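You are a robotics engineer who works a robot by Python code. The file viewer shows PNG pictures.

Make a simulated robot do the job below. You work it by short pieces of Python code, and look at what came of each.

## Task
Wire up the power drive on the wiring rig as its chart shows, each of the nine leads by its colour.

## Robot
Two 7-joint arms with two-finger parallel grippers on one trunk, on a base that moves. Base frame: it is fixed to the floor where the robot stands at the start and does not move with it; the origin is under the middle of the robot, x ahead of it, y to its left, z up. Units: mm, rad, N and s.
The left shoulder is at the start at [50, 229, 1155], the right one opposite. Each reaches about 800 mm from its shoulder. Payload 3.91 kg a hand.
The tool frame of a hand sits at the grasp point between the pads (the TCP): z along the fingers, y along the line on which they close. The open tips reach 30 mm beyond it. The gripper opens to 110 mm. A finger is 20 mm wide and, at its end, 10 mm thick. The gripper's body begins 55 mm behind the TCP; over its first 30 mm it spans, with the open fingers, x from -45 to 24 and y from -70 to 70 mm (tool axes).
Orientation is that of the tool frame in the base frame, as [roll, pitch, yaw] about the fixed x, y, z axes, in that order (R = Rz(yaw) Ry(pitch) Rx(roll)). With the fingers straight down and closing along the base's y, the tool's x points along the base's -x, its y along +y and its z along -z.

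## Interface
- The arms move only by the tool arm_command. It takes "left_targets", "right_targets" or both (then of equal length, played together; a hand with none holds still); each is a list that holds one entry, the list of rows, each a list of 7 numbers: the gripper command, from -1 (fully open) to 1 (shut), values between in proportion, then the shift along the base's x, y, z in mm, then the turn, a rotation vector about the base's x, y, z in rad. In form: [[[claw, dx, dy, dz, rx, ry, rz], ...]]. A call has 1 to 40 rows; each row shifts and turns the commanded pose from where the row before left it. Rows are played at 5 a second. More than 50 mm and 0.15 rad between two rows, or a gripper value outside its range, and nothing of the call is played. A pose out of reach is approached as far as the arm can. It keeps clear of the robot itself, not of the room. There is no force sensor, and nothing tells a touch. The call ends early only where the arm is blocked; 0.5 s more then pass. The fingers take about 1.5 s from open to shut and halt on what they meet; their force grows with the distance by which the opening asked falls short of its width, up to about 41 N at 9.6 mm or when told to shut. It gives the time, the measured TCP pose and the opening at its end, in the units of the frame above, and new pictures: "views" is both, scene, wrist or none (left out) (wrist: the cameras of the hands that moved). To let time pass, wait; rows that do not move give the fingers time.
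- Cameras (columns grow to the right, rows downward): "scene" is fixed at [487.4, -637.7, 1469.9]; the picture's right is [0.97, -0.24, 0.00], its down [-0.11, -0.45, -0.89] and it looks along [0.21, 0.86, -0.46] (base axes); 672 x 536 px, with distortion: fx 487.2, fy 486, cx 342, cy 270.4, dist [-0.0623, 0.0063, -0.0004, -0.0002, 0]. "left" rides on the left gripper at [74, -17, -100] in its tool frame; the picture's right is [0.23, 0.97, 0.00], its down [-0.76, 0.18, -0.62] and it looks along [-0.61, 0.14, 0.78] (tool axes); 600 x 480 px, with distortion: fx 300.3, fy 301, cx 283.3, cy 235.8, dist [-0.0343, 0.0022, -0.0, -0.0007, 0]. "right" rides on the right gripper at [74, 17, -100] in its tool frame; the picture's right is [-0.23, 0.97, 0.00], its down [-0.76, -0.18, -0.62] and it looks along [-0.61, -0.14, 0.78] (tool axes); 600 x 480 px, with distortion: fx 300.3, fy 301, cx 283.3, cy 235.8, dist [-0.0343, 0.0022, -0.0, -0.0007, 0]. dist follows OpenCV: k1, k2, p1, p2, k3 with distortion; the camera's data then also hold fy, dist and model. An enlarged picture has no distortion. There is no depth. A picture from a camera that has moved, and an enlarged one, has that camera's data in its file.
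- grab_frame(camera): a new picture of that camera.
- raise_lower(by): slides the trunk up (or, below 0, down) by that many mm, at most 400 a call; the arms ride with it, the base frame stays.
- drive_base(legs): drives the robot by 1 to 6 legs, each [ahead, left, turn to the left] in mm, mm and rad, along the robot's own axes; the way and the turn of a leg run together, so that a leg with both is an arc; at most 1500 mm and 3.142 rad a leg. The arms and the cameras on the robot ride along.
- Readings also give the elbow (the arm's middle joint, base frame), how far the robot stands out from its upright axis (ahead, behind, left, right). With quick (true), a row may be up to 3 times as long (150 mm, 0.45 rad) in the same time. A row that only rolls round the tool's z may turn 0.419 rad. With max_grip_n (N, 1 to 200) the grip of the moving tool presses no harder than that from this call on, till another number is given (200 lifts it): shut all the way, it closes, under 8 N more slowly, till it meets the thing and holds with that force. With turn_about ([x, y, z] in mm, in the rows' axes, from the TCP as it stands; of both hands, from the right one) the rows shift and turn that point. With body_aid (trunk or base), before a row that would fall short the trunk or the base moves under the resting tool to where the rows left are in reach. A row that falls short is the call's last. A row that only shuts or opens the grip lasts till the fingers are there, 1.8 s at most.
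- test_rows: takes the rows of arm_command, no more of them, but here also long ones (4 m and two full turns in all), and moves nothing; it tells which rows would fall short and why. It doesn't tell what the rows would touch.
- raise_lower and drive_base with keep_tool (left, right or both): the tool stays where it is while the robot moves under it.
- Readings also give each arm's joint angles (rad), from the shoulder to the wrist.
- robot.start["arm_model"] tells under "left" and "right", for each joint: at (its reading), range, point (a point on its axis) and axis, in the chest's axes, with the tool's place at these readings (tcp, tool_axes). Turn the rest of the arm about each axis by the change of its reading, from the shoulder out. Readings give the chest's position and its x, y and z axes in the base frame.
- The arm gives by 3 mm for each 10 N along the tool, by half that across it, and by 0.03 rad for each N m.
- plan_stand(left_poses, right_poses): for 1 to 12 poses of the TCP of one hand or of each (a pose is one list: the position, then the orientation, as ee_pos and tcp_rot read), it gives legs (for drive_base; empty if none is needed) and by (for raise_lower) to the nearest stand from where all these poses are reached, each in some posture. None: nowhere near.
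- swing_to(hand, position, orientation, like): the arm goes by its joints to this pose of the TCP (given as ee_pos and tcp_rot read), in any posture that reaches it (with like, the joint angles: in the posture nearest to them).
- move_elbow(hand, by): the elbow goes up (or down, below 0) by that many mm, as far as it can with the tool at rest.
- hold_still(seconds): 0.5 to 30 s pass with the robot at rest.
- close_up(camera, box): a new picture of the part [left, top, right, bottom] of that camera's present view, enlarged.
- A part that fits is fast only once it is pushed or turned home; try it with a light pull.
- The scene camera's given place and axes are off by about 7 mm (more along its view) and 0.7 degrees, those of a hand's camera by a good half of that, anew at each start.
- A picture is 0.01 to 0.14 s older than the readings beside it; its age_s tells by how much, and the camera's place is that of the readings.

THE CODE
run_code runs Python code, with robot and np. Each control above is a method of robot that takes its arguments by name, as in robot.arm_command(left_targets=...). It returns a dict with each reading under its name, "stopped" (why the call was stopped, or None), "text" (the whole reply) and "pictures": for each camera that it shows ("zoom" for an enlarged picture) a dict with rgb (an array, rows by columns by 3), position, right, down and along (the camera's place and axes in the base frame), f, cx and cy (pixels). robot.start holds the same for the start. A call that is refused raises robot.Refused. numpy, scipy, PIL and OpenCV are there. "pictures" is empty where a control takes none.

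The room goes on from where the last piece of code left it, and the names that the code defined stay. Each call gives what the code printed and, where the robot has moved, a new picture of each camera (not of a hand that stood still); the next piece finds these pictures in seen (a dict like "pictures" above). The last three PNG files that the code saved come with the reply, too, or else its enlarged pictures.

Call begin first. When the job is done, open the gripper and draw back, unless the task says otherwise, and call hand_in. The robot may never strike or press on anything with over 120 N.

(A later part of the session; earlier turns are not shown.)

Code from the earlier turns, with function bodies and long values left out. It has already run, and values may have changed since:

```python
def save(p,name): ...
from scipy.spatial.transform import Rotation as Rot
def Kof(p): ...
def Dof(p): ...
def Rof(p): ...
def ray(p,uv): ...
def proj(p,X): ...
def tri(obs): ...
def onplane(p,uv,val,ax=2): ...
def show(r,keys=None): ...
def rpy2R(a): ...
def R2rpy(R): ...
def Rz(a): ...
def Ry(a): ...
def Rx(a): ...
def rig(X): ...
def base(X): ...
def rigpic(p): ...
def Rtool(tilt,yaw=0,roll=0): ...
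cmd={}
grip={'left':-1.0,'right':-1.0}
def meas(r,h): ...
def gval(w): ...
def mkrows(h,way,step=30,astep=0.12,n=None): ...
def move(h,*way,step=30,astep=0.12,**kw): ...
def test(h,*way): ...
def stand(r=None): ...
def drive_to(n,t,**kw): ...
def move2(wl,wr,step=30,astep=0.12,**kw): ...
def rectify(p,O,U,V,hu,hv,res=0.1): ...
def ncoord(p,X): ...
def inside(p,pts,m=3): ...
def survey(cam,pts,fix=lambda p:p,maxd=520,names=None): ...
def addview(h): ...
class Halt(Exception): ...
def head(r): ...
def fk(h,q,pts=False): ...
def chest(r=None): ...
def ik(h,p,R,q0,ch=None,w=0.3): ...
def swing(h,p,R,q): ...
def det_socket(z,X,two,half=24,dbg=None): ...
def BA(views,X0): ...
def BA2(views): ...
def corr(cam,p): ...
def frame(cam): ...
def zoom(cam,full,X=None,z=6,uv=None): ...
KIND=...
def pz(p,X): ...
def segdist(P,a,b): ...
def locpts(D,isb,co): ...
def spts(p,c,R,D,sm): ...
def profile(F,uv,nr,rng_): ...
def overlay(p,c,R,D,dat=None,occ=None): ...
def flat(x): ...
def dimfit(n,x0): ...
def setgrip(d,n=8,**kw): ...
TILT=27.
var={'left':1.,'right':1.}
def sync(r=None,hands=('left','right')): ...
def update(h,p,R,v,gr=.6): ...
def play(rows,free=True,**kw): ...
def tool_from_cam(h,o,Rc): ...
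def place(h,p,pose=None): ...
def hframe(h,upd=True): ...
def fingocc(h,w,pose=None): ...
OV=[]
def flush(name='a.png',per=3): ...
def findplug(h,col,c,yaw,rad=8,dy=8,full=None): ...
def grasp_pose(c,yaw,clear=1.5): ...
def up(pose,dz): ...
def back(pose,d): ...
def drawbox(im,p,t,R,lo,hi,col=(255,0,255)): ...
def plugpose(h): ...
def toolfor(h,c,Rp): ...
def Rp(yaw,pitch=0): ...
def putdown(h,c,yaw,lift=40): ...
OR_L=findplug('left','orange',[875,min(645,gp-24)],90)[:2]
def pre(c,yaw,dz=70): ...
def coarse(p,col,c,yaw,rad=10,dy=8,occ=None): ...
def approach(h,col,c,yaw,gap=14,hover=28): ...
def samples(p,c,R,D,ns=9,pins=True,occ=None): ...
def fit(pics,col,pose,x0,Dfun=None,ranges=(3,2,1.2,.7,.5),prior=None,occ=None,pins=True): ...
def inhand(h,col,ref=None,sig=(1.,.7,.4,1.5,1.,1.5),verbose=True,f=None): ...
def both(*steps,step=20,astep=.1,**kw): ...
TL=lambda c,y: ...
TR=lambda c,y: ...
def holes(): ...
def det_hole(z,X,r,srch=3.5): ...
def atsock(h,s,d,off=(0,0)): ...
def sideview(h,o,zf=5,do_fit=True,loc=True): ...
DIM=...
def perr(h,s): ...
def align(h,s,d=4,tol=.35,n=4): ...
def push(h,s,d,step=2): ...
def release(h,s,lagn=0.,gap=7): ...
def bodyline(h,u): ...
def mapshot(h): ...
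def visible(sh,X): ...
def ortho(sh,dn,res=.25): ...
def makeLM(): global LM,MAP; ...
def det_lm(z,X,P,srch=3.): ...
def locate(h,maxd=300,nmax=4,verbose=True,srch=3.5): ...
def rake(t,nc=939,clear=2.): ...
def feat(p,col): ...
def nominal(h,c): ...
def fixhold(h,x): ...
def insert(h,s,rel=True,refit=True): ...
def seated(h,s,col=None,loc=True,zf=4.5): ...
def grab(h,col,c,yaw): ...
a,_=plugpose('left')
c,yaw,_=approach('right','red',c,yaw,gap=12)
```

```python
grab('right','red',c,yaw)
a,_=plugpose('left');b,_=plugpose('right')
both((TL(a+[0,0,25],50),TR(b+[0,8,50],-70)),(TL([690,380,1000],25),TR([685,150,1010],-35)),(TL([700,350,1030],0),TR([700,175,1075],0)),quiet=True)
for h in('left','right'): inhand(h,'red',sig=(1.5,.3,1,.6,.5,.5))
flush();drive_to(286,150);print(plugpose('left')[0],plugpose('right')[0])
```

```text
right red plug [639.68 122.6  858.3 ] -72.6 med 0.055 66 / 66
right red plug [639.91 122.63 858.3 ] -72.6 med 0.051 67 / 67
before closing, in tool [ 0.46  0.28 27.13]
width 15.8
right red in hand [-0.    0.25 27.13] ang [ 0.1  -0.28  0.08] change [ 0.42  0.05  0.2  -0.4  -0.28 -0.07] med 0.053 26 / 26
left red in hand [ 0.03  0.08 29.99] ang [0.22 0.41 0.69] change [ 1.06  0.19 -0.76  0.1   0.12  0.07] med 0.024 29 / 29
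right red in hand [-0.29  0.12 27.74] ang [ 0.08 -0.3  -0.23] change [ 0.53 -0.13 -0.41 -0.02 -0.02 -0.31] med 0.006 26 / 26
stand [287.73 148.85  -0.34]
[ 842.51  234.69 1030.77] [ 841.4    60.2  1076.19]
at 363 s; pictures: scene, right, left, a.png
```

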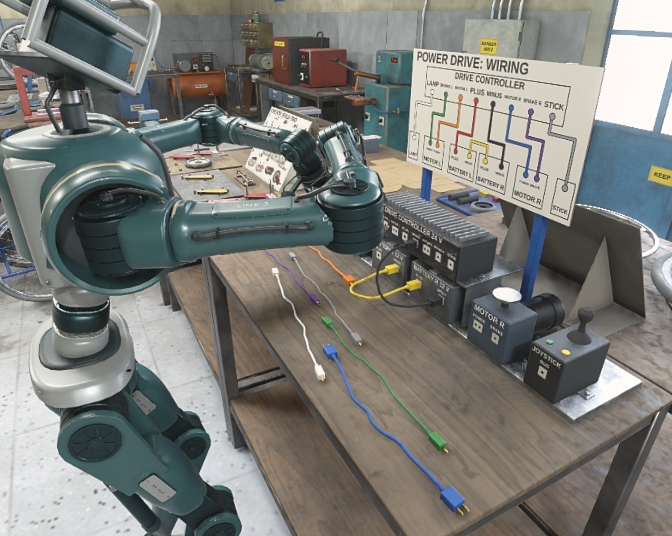

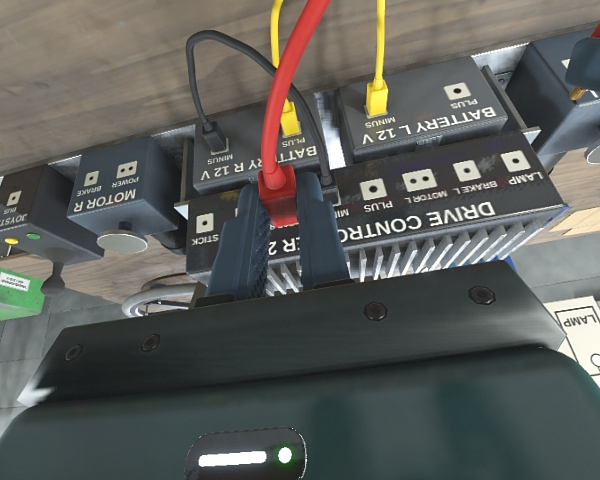

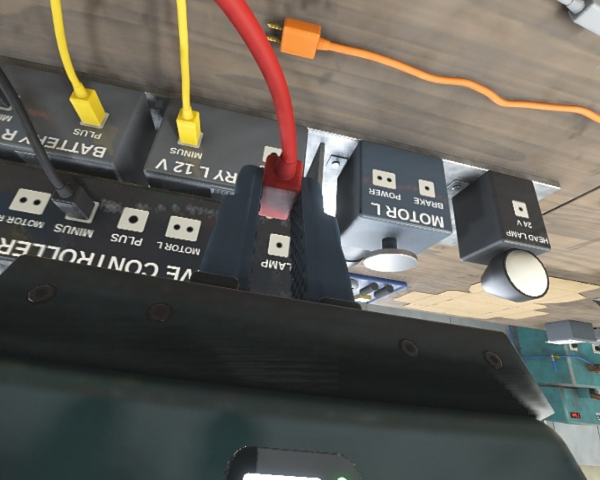

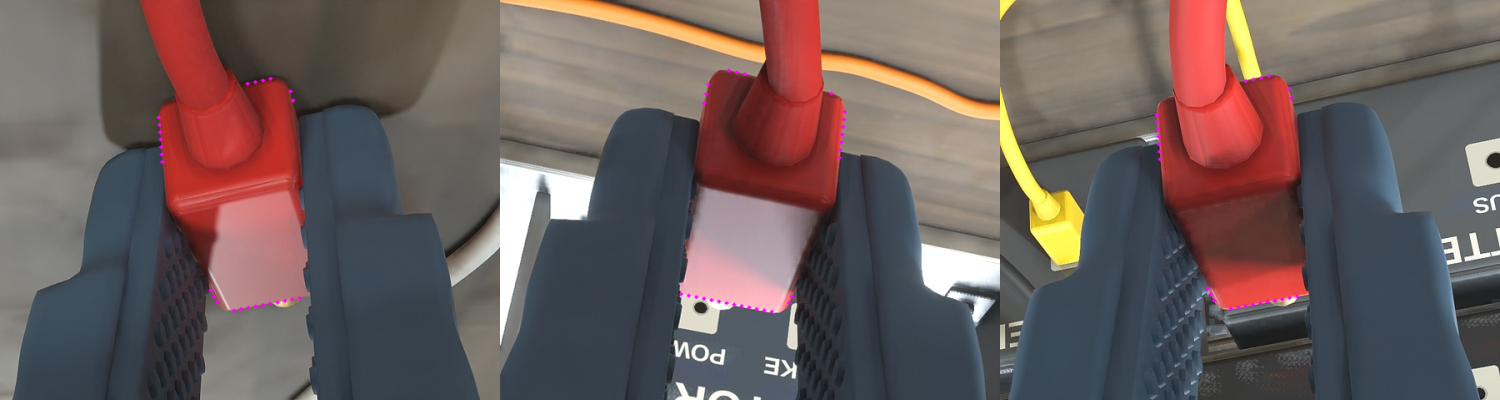

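```python
both((TL([880,236,930],0),TR([872,88,1045],8)),(atsock('left','bL_plus',25),None),step=15)
locate('left');locate('right');inhand('left','red',sig=(1.5,.3,1,.6,.5,.5));x=sideview('left','right');flush()
```

```text
left at [895.11 235.13 937.6 ] err [-1.74 -0.83 -0.44] aerr [-0.06 -0.03 -0.22] w 15.7
right at [ 858.81   83.88 1068.5 ] err [-0.6  -2.21 -1.15] aerr [-0.11 -0.01 -0.1 ] w 15.8
left located by 17 corr [ 0.66 -0.19 -1.13  1.8  -1.26  0.86] sd [0.12 0.11 0.19] res med/max 0.3 1.3
right located by 53 corr [ 0.76 -0.69  0.04 -0.82 -1.16 -0.89] sd [0.09 0.14 0.12] res med/max 0.1 0.9
left red in hand [ 0.01  0.09 29.96] ang [0.19 0.38 0.62] change [ 0.01  0.02  0.04 -0.03 -0.03 -0.07] med 0.001 29 / 29
side view correction [-0.12  0.08  0.23] 0.079 11 / 17
at 369 s; pictures: scene, right, left, a.png
```

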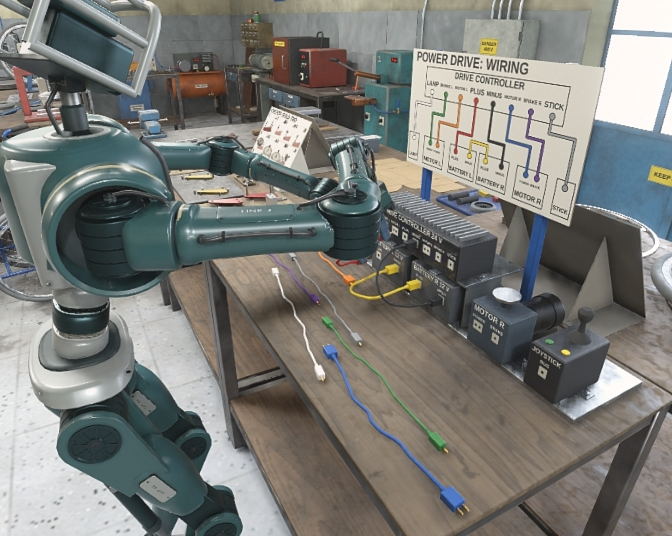

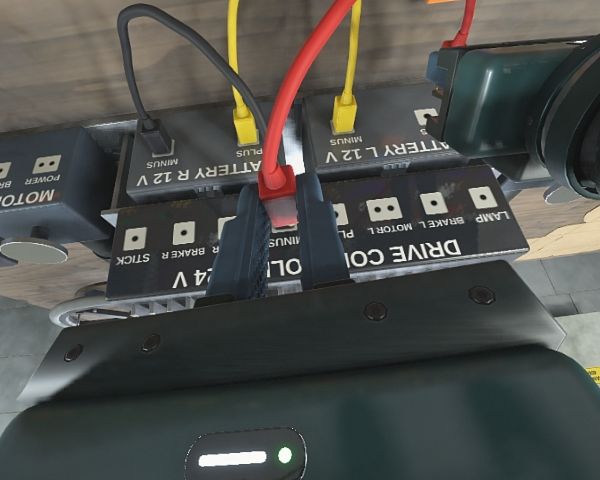

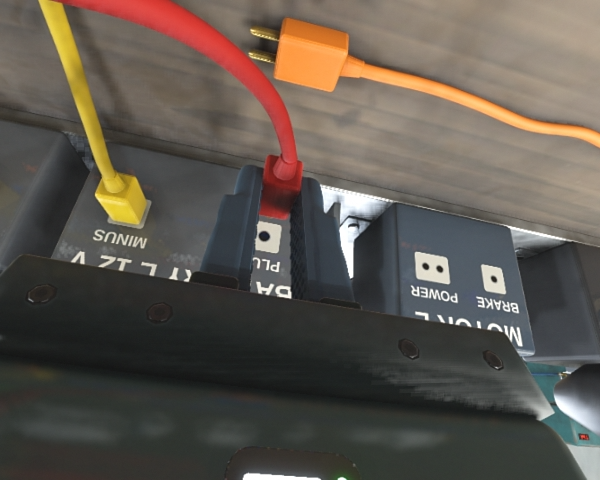

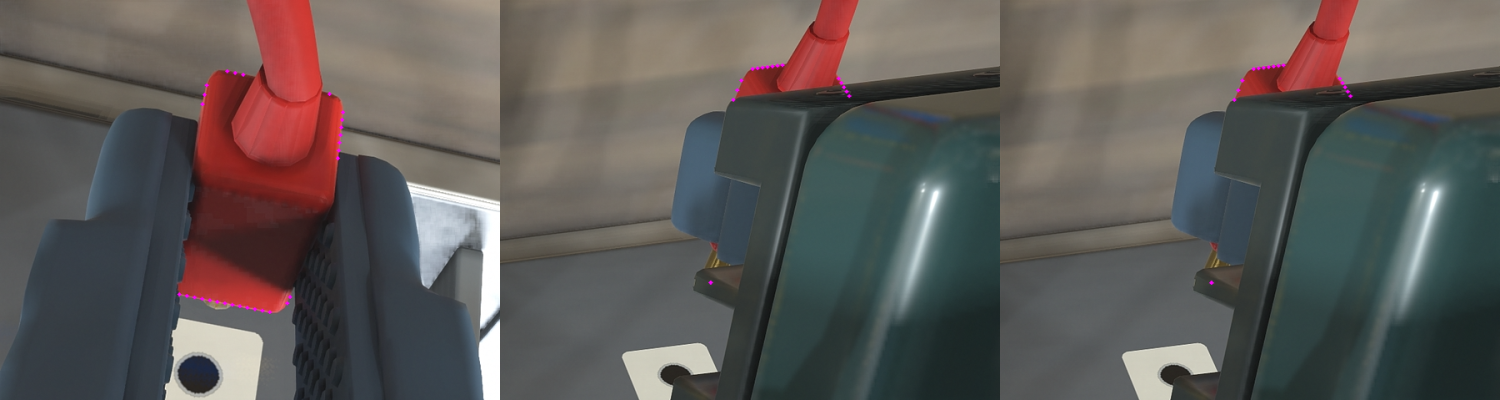

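```python
move('right',TR([892,98,1040],0),step=15,quiet=True)
insert('left','bL_plus');flush()
```

```text
left red in hand [-0.01  0.09 30.01] ang [0.17 0.34 0.52] change [ 0.04 -0.   -0.04 -0.02 -0.04 -0.1 ] med 0.004 29 / 29
left located by 17 corr [ 0.1   0.12 -0.1   1.91 -1.14  0.38] sd [0.11 0.1  0.18] res med/max 0.2 0.9
 align tip [-4.04 -0.36  0.54] ang [ 0.03 -0.22 -0.19]
 align tip [-3.59  0.74  0.09] ang [-0.23  0.28  0.32]
 align tip [-4.13 -0.2   0.02] ang [ 0.23  0.16 -0.16]
 push tip [ 3.07  0.26 -0.55] ang [ 0.24  0.18 -0.11] lag [ 0.07  0.42 -0.56]
 push tip [ 7.84  0.24 -0.55] ang [0.33 0.41 0.  ] lag [-1.55 -0.14  0.17]
 push tip [11.78  0.23 -0.55] ang [0.41 0.83 0.11] lag [-1.86 -0.12  0.3 ]
 push tip [13.89  0.19 -0.56] ang [0.41 0.9  0.01] lag [0.14 0.03 0.04]
 push tip [14.07  0.22 -0.59] ang [0.43 1.02 0.07] lag [-1.76 -0.02  0.07]
total lag [-4.96  0.16  0.02]
left red in hand [-0.    0.07 30.03] ang [0.01 0.21 0.25] change [-0.   -0.02 -0.02 -0.16 -0.13 -0.27] med 0.001 28 / 28
tip [14.06  0.07 -0.55]
 push tip [14.02  0.08 -0.44] ang [ 0.02  0.14 -0.14] lag [ 0.8   0.1  -0.44]
pull: lag 0.7962210694648775
seated bL_plus red gap -0.20 [-0.15 -0.12 -0.61  0.93  0.19] 0.009 66 / 66
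at 392 s; pictures: scene, right, left, a.png
```

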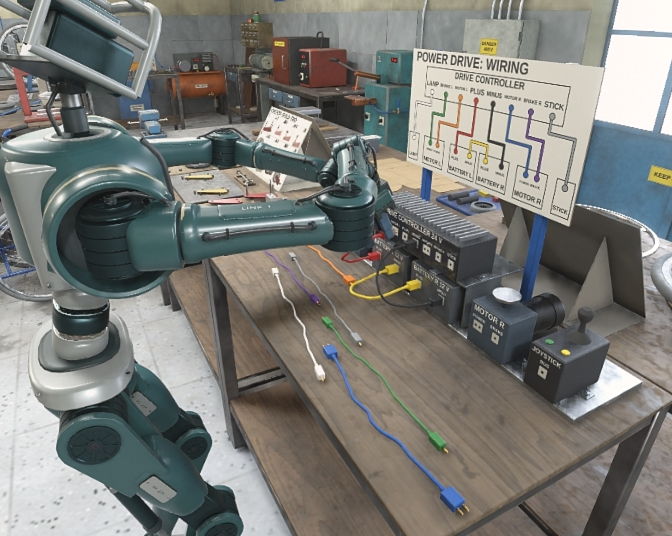

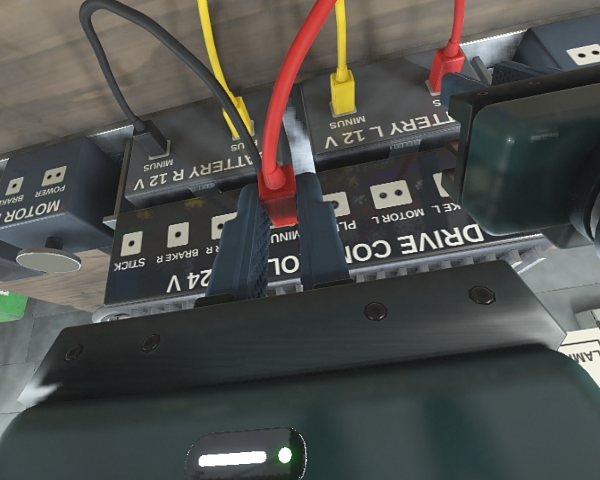

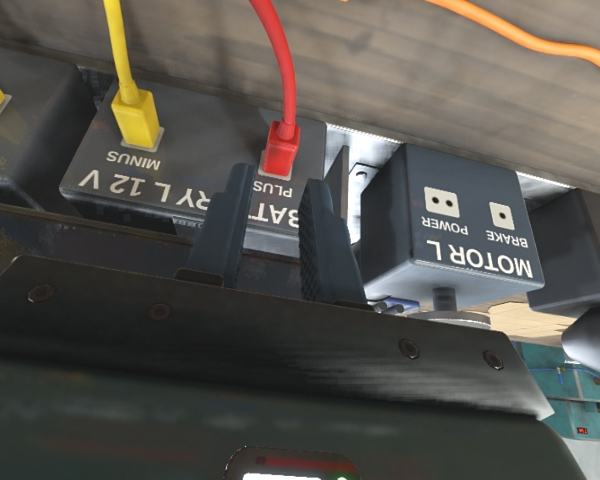

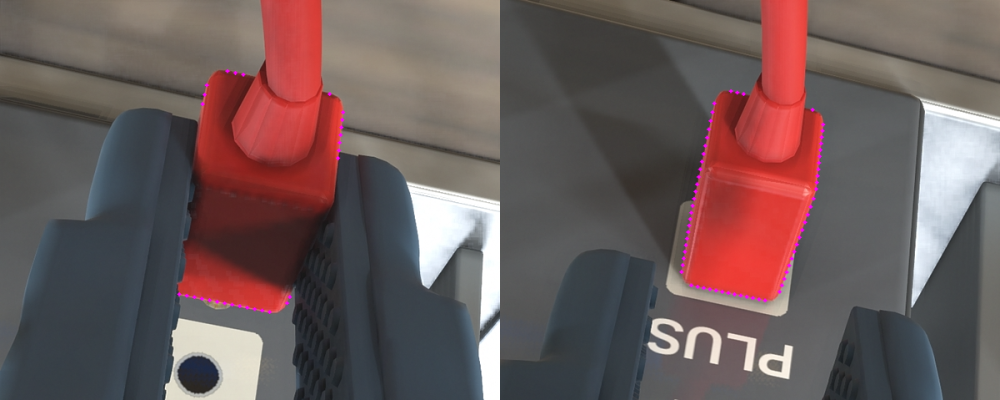

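```python
move('left',([900,290,1000],Rtool(TILT,0)),([890,305,1030],Rtool(TILT,-22)),step=15,quiet=True)
move('right',TR([895,127,1030],0),atsock('right','c_plus',25),step=15)
locate('left');locate('right');inhand('right','red',sig=(1.5,.3,1,.6,.5,.5));x=sideview('right','left');flush()
```

```text
right at [ 898.95  127.01 1032.4 ] err [1.05 0.38 0.34] aerr [-0.11  0.12  0.11] w 15.8
left located by 43 corr [ 0.46 -0.3  -0.54  0.56 -1.12  0.01] sd [0.1  0.13 0.11] res med/max 0.1 1.1
right located by 51 corr [0.76 0.93 0.48 0.34 0.99 0.78] sd [0.06 0.07 0.06] res med/max 0.1 1.0
right red in hand [-0.32  0.05 27.79] ang [-0.12 -0.48 -0.27] change [ 0.04 -0.07 -0.03 -0.2  -0.19 -0.04] med 0.05 26 / 26
side view correction [-0.51 -0.04  0.43] 0.065 18 / 25
at 399 s; pictures: scene, right, left, a.png
```

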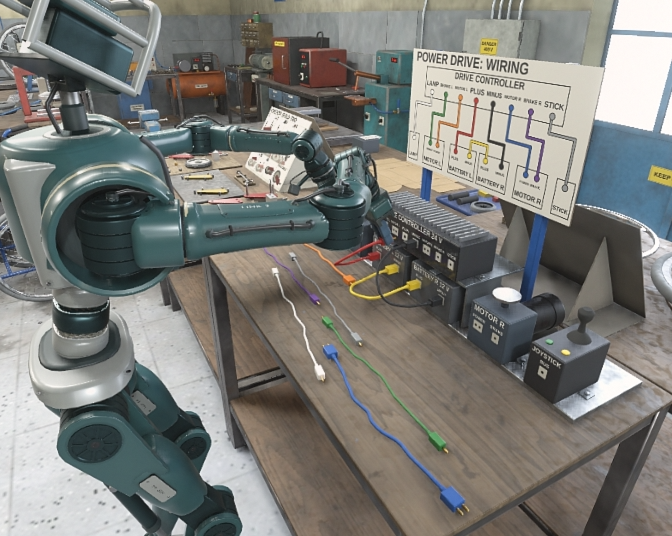

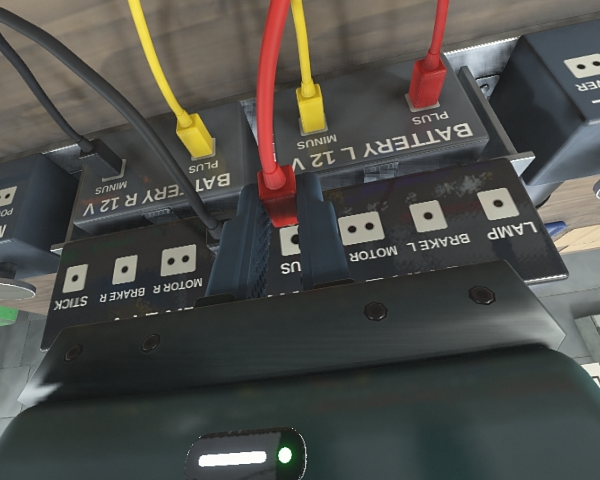

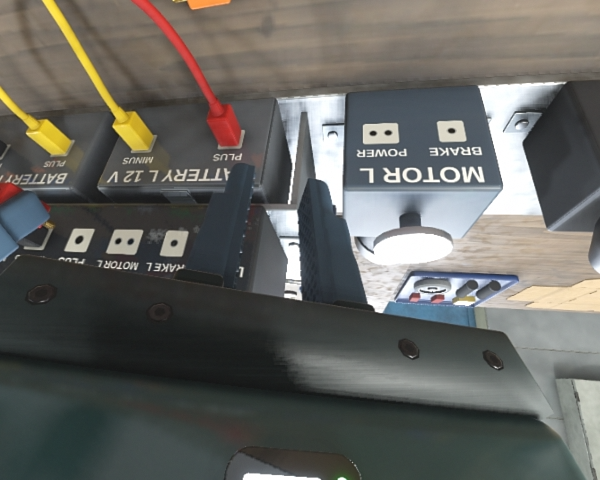

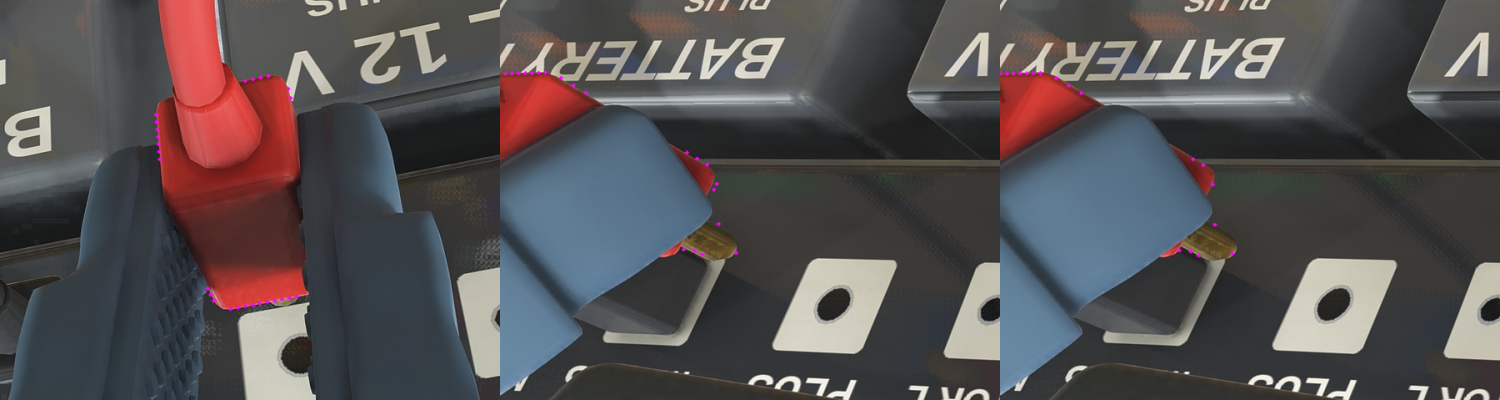

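```python
fixhold('right',x)
insert('right','c_plus',refit=False);flush()
both((([850,330,1100],Rtool(TILT,0)),([860,100,1100],Rtool(TILT,0))),quiet=True)
```

```text
right located by 52 corr [ 0.02  0.01  0.01  0.43  0.65 -0.04] sd [0.06 0.07 0.06] res med/max 0.1 0.9
 align tip [-5.15  0.36 -0.67] ang [ 0.01 -0.15 -0.16]
 align tip [-4.17 -0.47  0.65] ang [ 0.01 -0.22 -0.15]
 align tip [-3.63  0.66  0.3 ] ang [0.22 0.2  0.34]
 align tip [-4.07 -0.56  0.21] ang [ 0.19  0.19 -0.16]
 push tip [ 3.16 -0.26  0.02] ang [-0.06 -0.12 -0.19] lag [ 0.03  0.42 -0.4 ]
 push tip [ 7.32 -0.26  0.04] ang [-0.1   0.21 -0.18] lag [-2.04  0.02  0.25]
 push tip [12.   -0.23  0.01] ang [-0.1   0.54 -0.18] lag [-1.17  0.03  0.21]
 push tip [13.59 -0.22 -0.02] ang [-0.11  0.62 -0.2 ] lag [-0.37  0.01  0.02]
 push tip [13.6  -0.2  -0.03] ang [-0.17  0.78 -0.17] lag [-1.93  0.03  0.11]
total lag [-5.49  0.52  0.18]
 push tip [13.65 -0.19  0.03] ang [-0.02  0.24 -0.13] lag [ 1.02 -0.08 -0.32]
pull: lag 1.0190592914005947
seated c_plus red gap 0.04 [ 0.01 -0.08  0.61  0.73 -0.09] 0.016 66 / 66
at 413 s; pictures: scene, right, left, a.png
```

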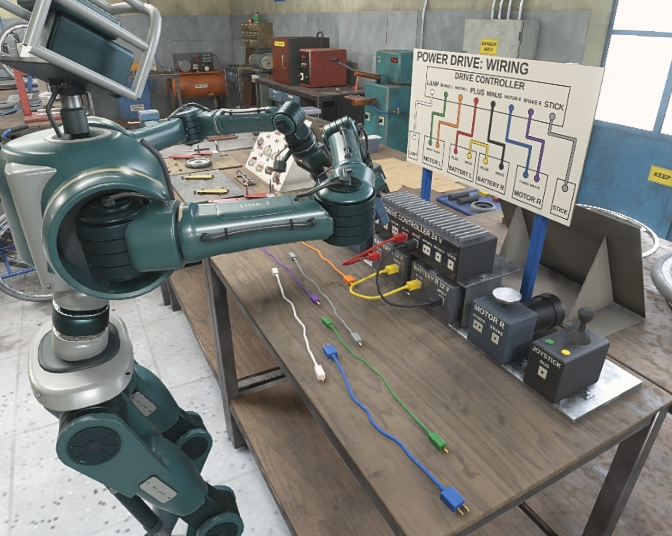

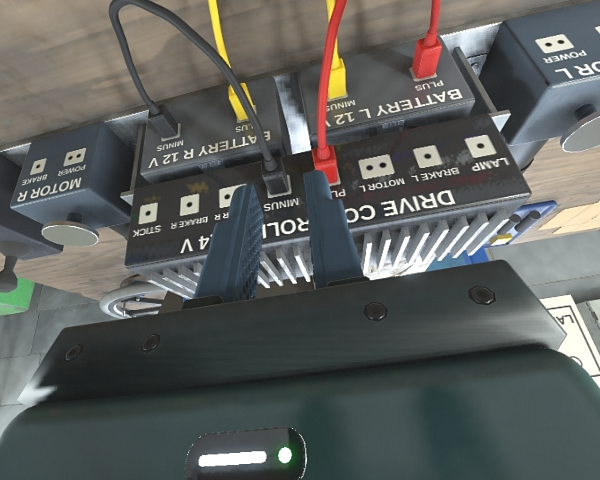

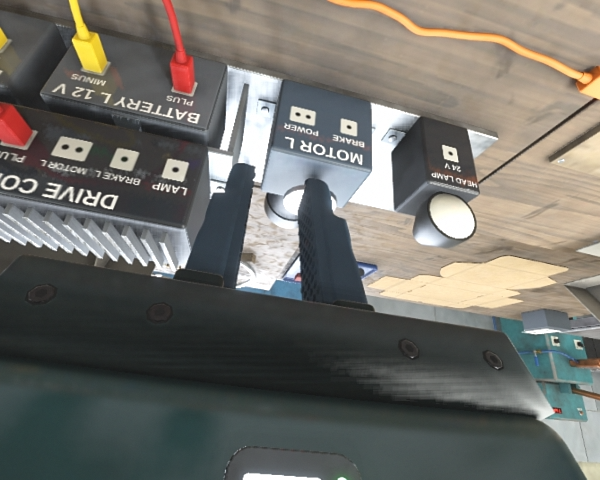

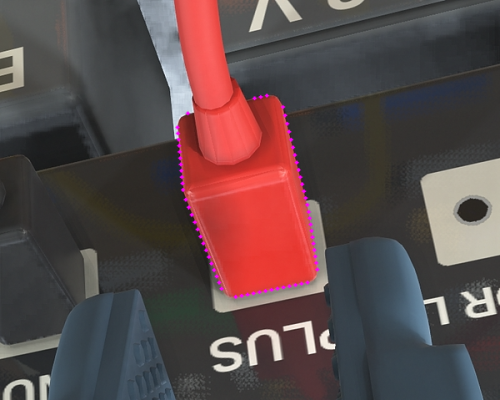

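```python
def align(h,s,d=4,tol=.45,n=6):
    for i in range(n):
        t,R=atsock(h,s,d)
        if i>0:
            t0,R0_=cmd[h];g=.6;t=t0+g*(t-t0);R=Rot.from_rotvec(g*Rot.from_matrix(R@R0_.T).as_rotvec()).as_matrix()@R0_
        move(h,(t,R),step=6,free=False,quiet=True);var[h]=max(var[h],1.);locate(h,verbose=False)
        e,a=perr(h,s);print(' align tip',e,'ang',a)
        if np.abs(e[1:]).max()<tol and np.abs(a).max()<.6: break
    return e
drive_to(284,470)
both((([860,640,1000],Rtool(TILT,45)),([830,290,1090],Rtool(TILT,0))),(pre(*OR_L),None),quiet=True)
c,yaw,_=findplug('left','orange',*OR_L,rad=10)
c,yaw,_=approach('left','orange',c,yaw);flush()
f=hframe('left')
```

```text
stand [280.31 466.84   0.12]
left orange plug [876.21 638.54 857.1 ] 89.6 med 0.069 75 / 76
left orange plug [875.68 638.06 857.1 ] 89.5 med 0.072 65 / 66
at 422 s; pictures: scene, right, left, a.png
```

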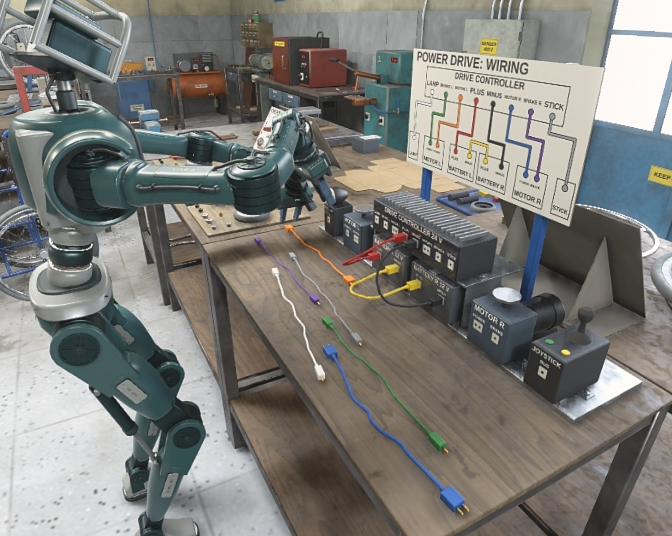

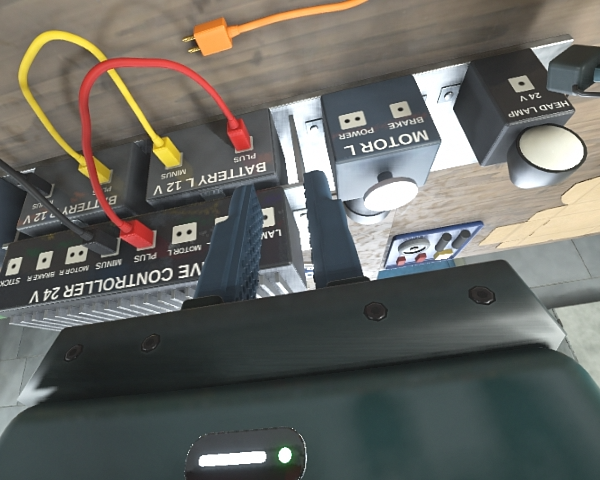

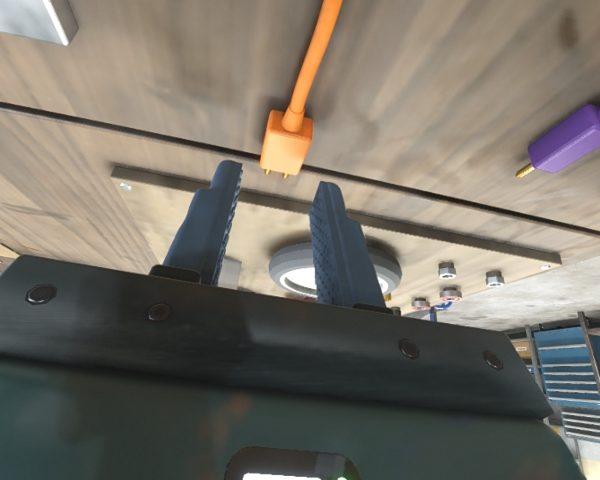

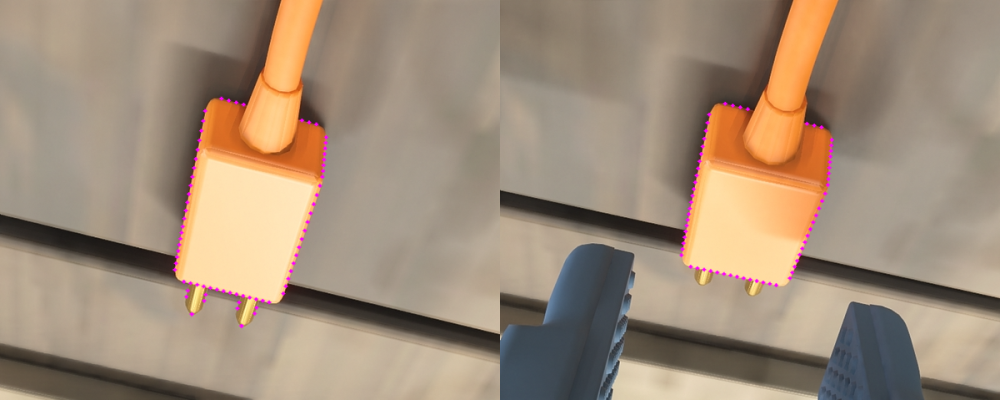

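```python
grab('left','orange',c,yaw)
a,_=plugpose('left')
move('left',TL(a+[0,0,35],90),TL([868,690,900],88),step=12,quiet=True)
c,yaw,_=findplug('right','orange',[873,293],-90,rad=14,dy=10);flush()
```

```text
left orange plug [874.53 638.04 857.1 ] 89.1 med 0.122 63 / 65
left orange plug [876.27 637.86 857.1 ] 89.8 med 0.06 66 / 66
before closing, in tool [ 1.42 -1.51 28.37]
width 20.7
left orange in hand [ 2.14 -0.17 27.3 ] ang [ 0.6  -0.21  0.31] change [-1.13 -0.26  0.63  0.3  -0.21 -0.19] med 0.024 34 / 34
right orange plug [875.26 296.33 857.1 ] -86.6 med 0.08 80 / 84
at 428 s; pictures: scene, left, a.png
```

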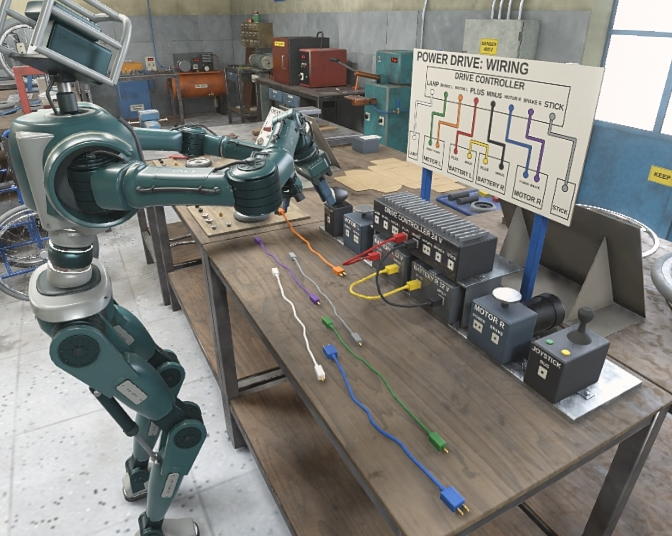

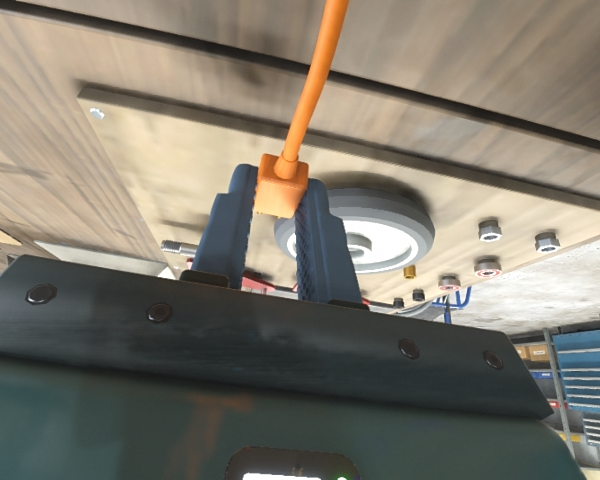

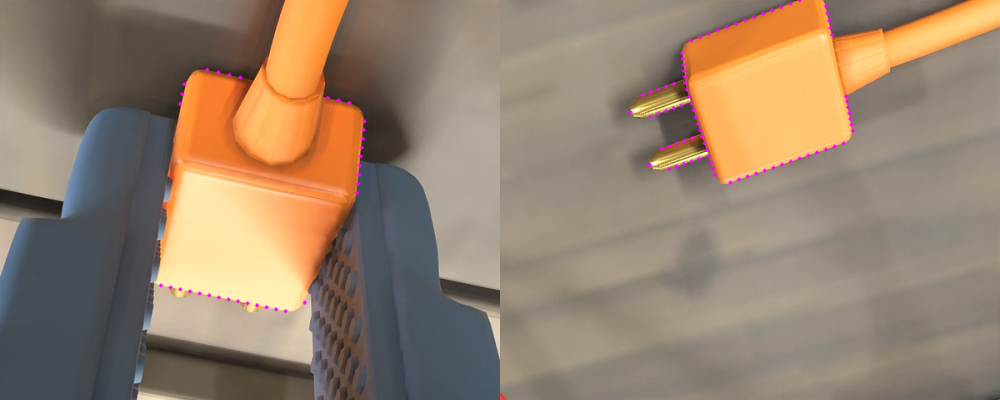

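```python
move('right',([850,315,1040],Rtool(TILT,-55)),pre(c,yaw),quiet=True)
c,yaw,inf=approach('right','orange',c,yaw)
assert inf['inl']>.8*inf['n']
grab('right','orange',c,yaw)
b,_=plugpose('right')
both((TL([866,680,930],85),TR(b+[-3,12,70],-85)),(TL([850,640,1010],45),TR([850,330,1030],-45)),(TL([845,570,1030],0),TR([845,345,1090],0)),quiet=True)
for h in('left','right'): inhand(h,'orange',sig=(1.5,.3,1,.6,.5,.5))
flush(per=4)
```

```text
right orange plug [876.34 295.71 857.1 ] -86.4 med 0.01 65 / 65
right orange plug [876.   295.62 857.1 ] -86.4 med 0.055 65 / 65
right orange plug [876.31 296.16 857.1 ] -86.6 med 0.059 66 / 66
before closing, in tool [ 1.62  0.55 27.92]
width 20.8
right orange in hand [ 1.29  0.35 28.25] ang [ 0.16 -0.02  0.24] change [ 0.43  0.15 -0.15 -0.34 -0.02  0.09] med 0.007 32 / 32
left orange in hand [ 1.49 -0.07 28.4 ] ang [ 0.39 -0.44  0.45] change [ 1.08  0.08 -0.69 -0.22 -0.23  0.14] med 0.046 24 / 33
right orange in hand [ 1.    0.31 28.66] ang [ 0.15 -0.22 -0.01] change [ 0.45 -0.04 -0.23 -0.01 -0.2  -0.25] med 0.057 30 / 30
at 440 s; pictures: scene, right, left, a.png
```

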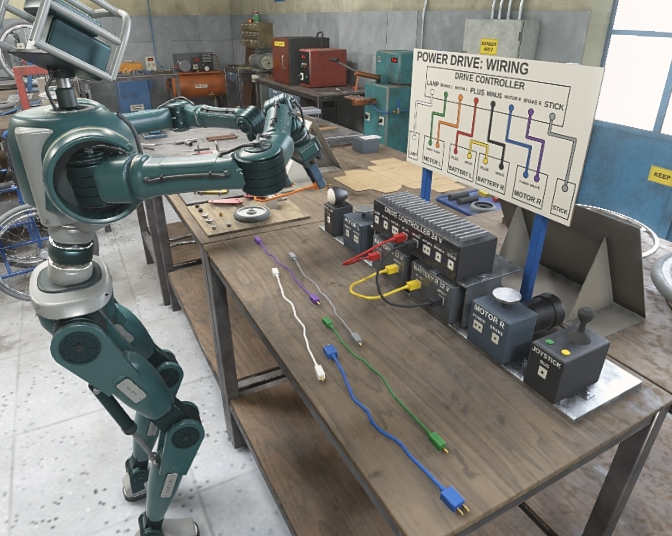

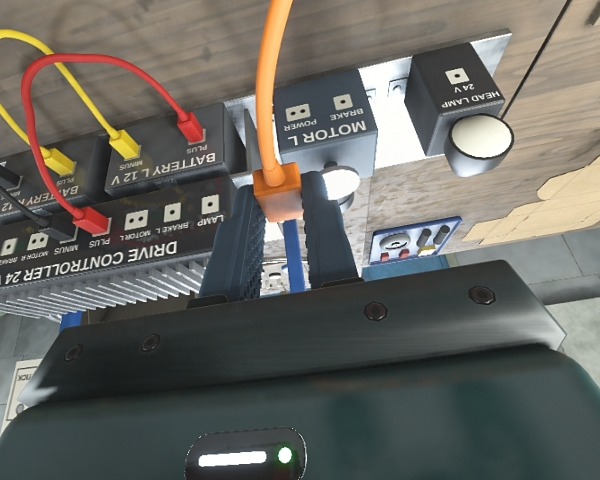

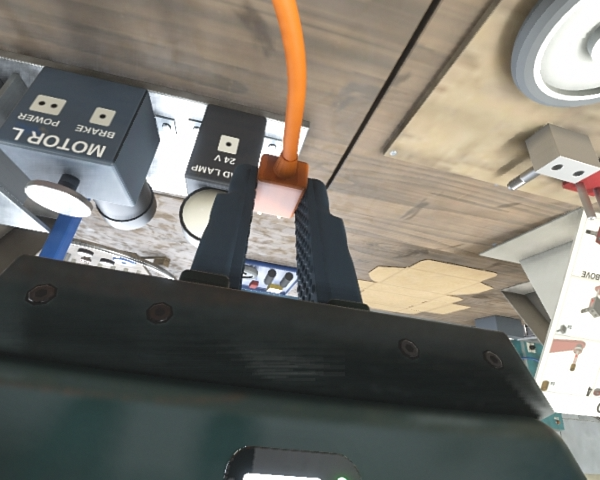

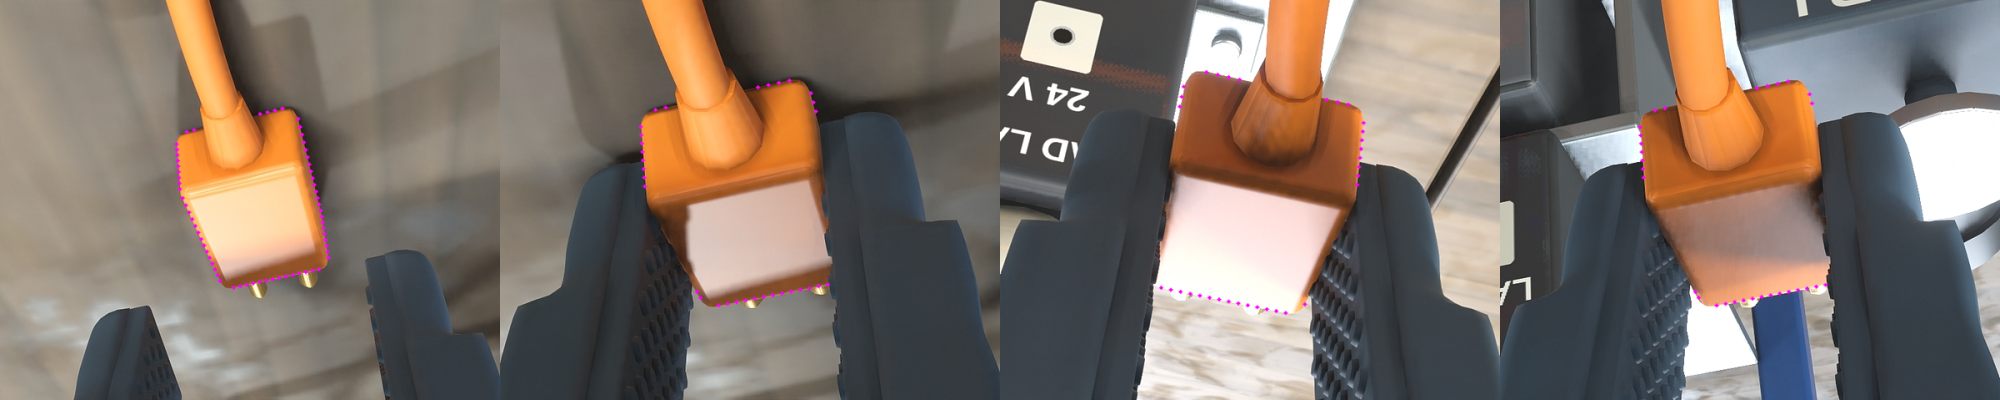

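```python
drive_to(286,265)
both((TL([880,356,935],0),TR([880,180,1045],12)),(atsock('left','mL_power',25),None),step=15)
locate('left');locate('right');inhand('left','orange',sig=(1.5,.3,1,.6,.5,.5));x=sideview('left','right');flush()
```

```text
stand [292.56 270.9    0.12]
left at [899.78 354.64 938.2 ] err [ 0.53 -1.47  0.73] aerr [-0.1   0.09  0.12] w 20.7
right at [ 868.6   177.09 1070.4 ] err [ 0.31 -0.17 -0.63] aerr [-0.18 -0.07 -0.23] w 20.8
left located by 11 corr [ 0.35 -0.28 -0.62  0.67  0.27 -0.07] sd [0.08 0.08 0.18] res med/max 0.1 0.7
right located by 57 corr [ 0.6  -0.76 -0.58 -0.42 -0.32 -1.69] sd [0.12 0.11 0.11] res med/max 0.1 0.6
left orange in hand [ 1.45 -0.01 28.51] ang [ 0.43 -0.55  0.46] change [ 0.08  0.06 -0.09  0.05 -0.12  0.01] med 0.007 33 / 33
side view correction [ 0.74  0.19 -0.68] 0.01 23 / 25
at 445 s; pictures: scene, right, left, a.png
```

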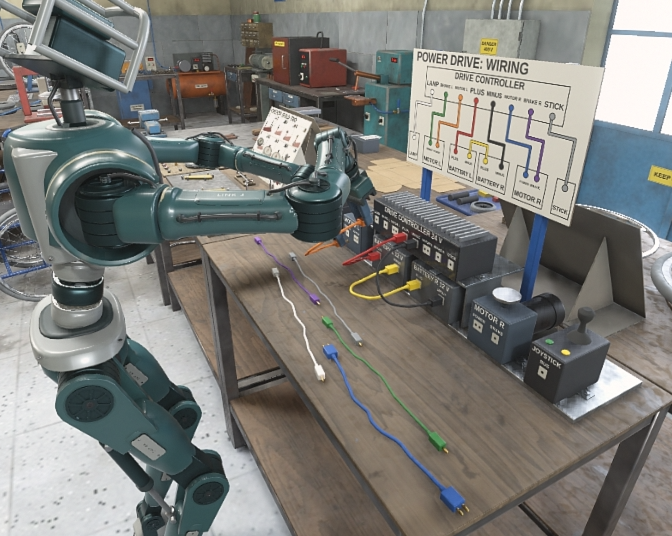

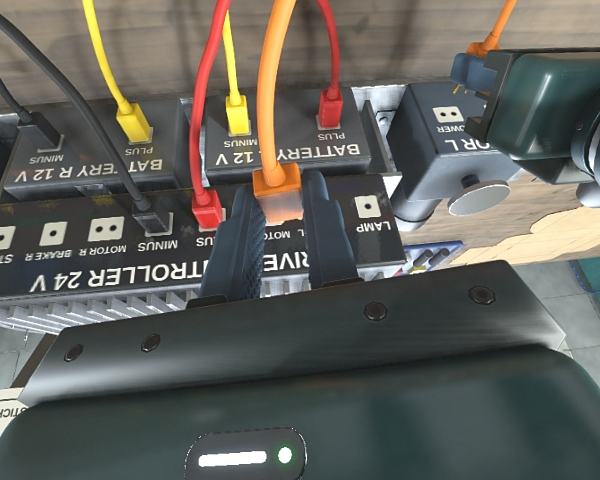

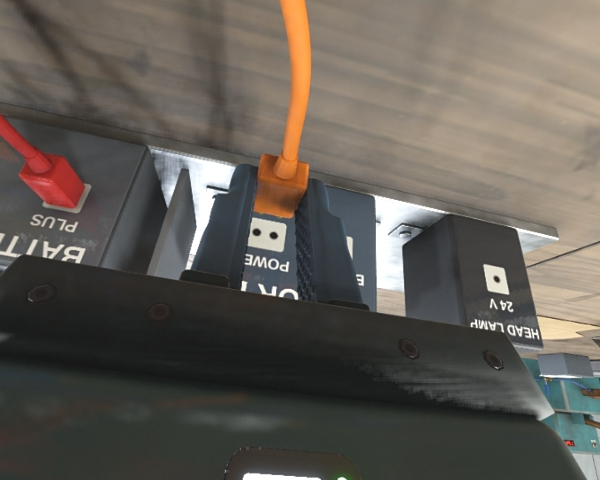

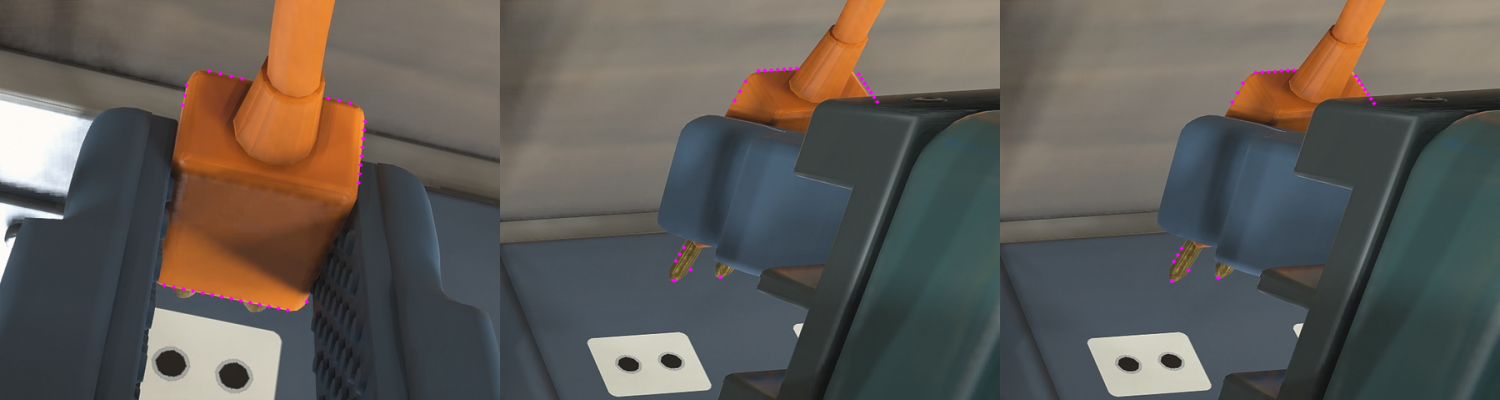

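```python
fixhold('left',[.74,.1,-.55])
insert('left','mL_power',refit=False)
move('left',([900,385,1000],Rtool(TILT,0)),([890,365,1035],Rtool(TILT,-28)),step=15,quiet=True)
move('right',TR([890,170,1030],0),atsock('right','c_motorL',25),step=15)
locate('left');locate('right');inhand('right','orange',sig=(1.5,.3,1,.6,.5,.5));x=sideview('right','left');flush(per=4)
```

```text
left located by 11 corr [ 0.   -0.01 -0.04  0.86 -0.2  -0.27] sd [0.08 0.08 0.18] res med/max 0.2 0.7
 align tip [-3.56  0.76  0.15] ang [-0.02 -0.08  0.21]
 align tip [-4.21 -0.6   0.19] ang [-0.1  -0.1  -0.29]
 align tip [-4.41 -0.72  0.09] ang [-0.07 -0.09 -0.3 ]
 align tip [-3.94  0.52  1.01] ang [-0.06 -0.07  0.19]
 align tip [-3.88  0.64 -0.04] ang [-0.08 -0.09  0.21]
 align tip [-4.42 -0.38 -0.56] ang [ 0.39  0.   -0.09]
 push tip [ 2.17 -0.6  -0.66] ang [ 0.32  0.09 -0.07] lag [-0.79 -0.19 -0.04]
 push tip [ 7.62 -0.07 -0.06] ang [0.41 0.33 0.05] lag [-1.77  0.4   0.77]
 push tip [ 9.87 -0.05 -0.08] ang [ 0.42  0.7  -0.05] lag [-3.57  0.08  0.24]
 push tip [13.36 -0.06 -0.14] ang [ 0.38  0.66 -0.1 ] lag [ 1.47  0.05 -0.09]
 push tip [13.74 -0.05 -0.15] ang [ 0.37  0.74 -0.01] lag [-1.58 -0.04  0.04]
total lag [-6.24  0.29  0.92]
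 push tip [13.68 -0.05 -0.1 ] ang [ 0.27  0.11 -0.12] lag [ 0.84  0.12 -0.38]
pull: lag 0.8417228972659814
seated mL_power orange gap 0.14 [-0.03  0.16 -0.71 -0.17 -0.56] 0.009 66 / 66
right at [ 897.8   170.15 1033.5 ] err [-0.81  1.63  0.06] aerr [ 0.28 -0.15  0.32] w 20.8
left located by 34 corr [-0.2   0.44  0.15  0.92 -0.1   0.3 ] sd [0.14 0.1  0.12] res med/max 0.1 0.4
right located by 38 corr [ 0.08  1.21 -0.34  1.48 -0.03  0.6 ] sd [0.08 0.07 0.07] res med/max 0.1 0.5
right orange in hand [ 1.19  0.28 28.29] ang [-0.09 -0.45 -0.23] change [-0.33 -0.03  0.24 -0.24 -0.24 -0.22] med 0.041 32 / 32
side view correction [ 0.63 -0.12 -0.61] 0.07 30 / 34
at 461 s; pictures: scene, right, left, a.png
```

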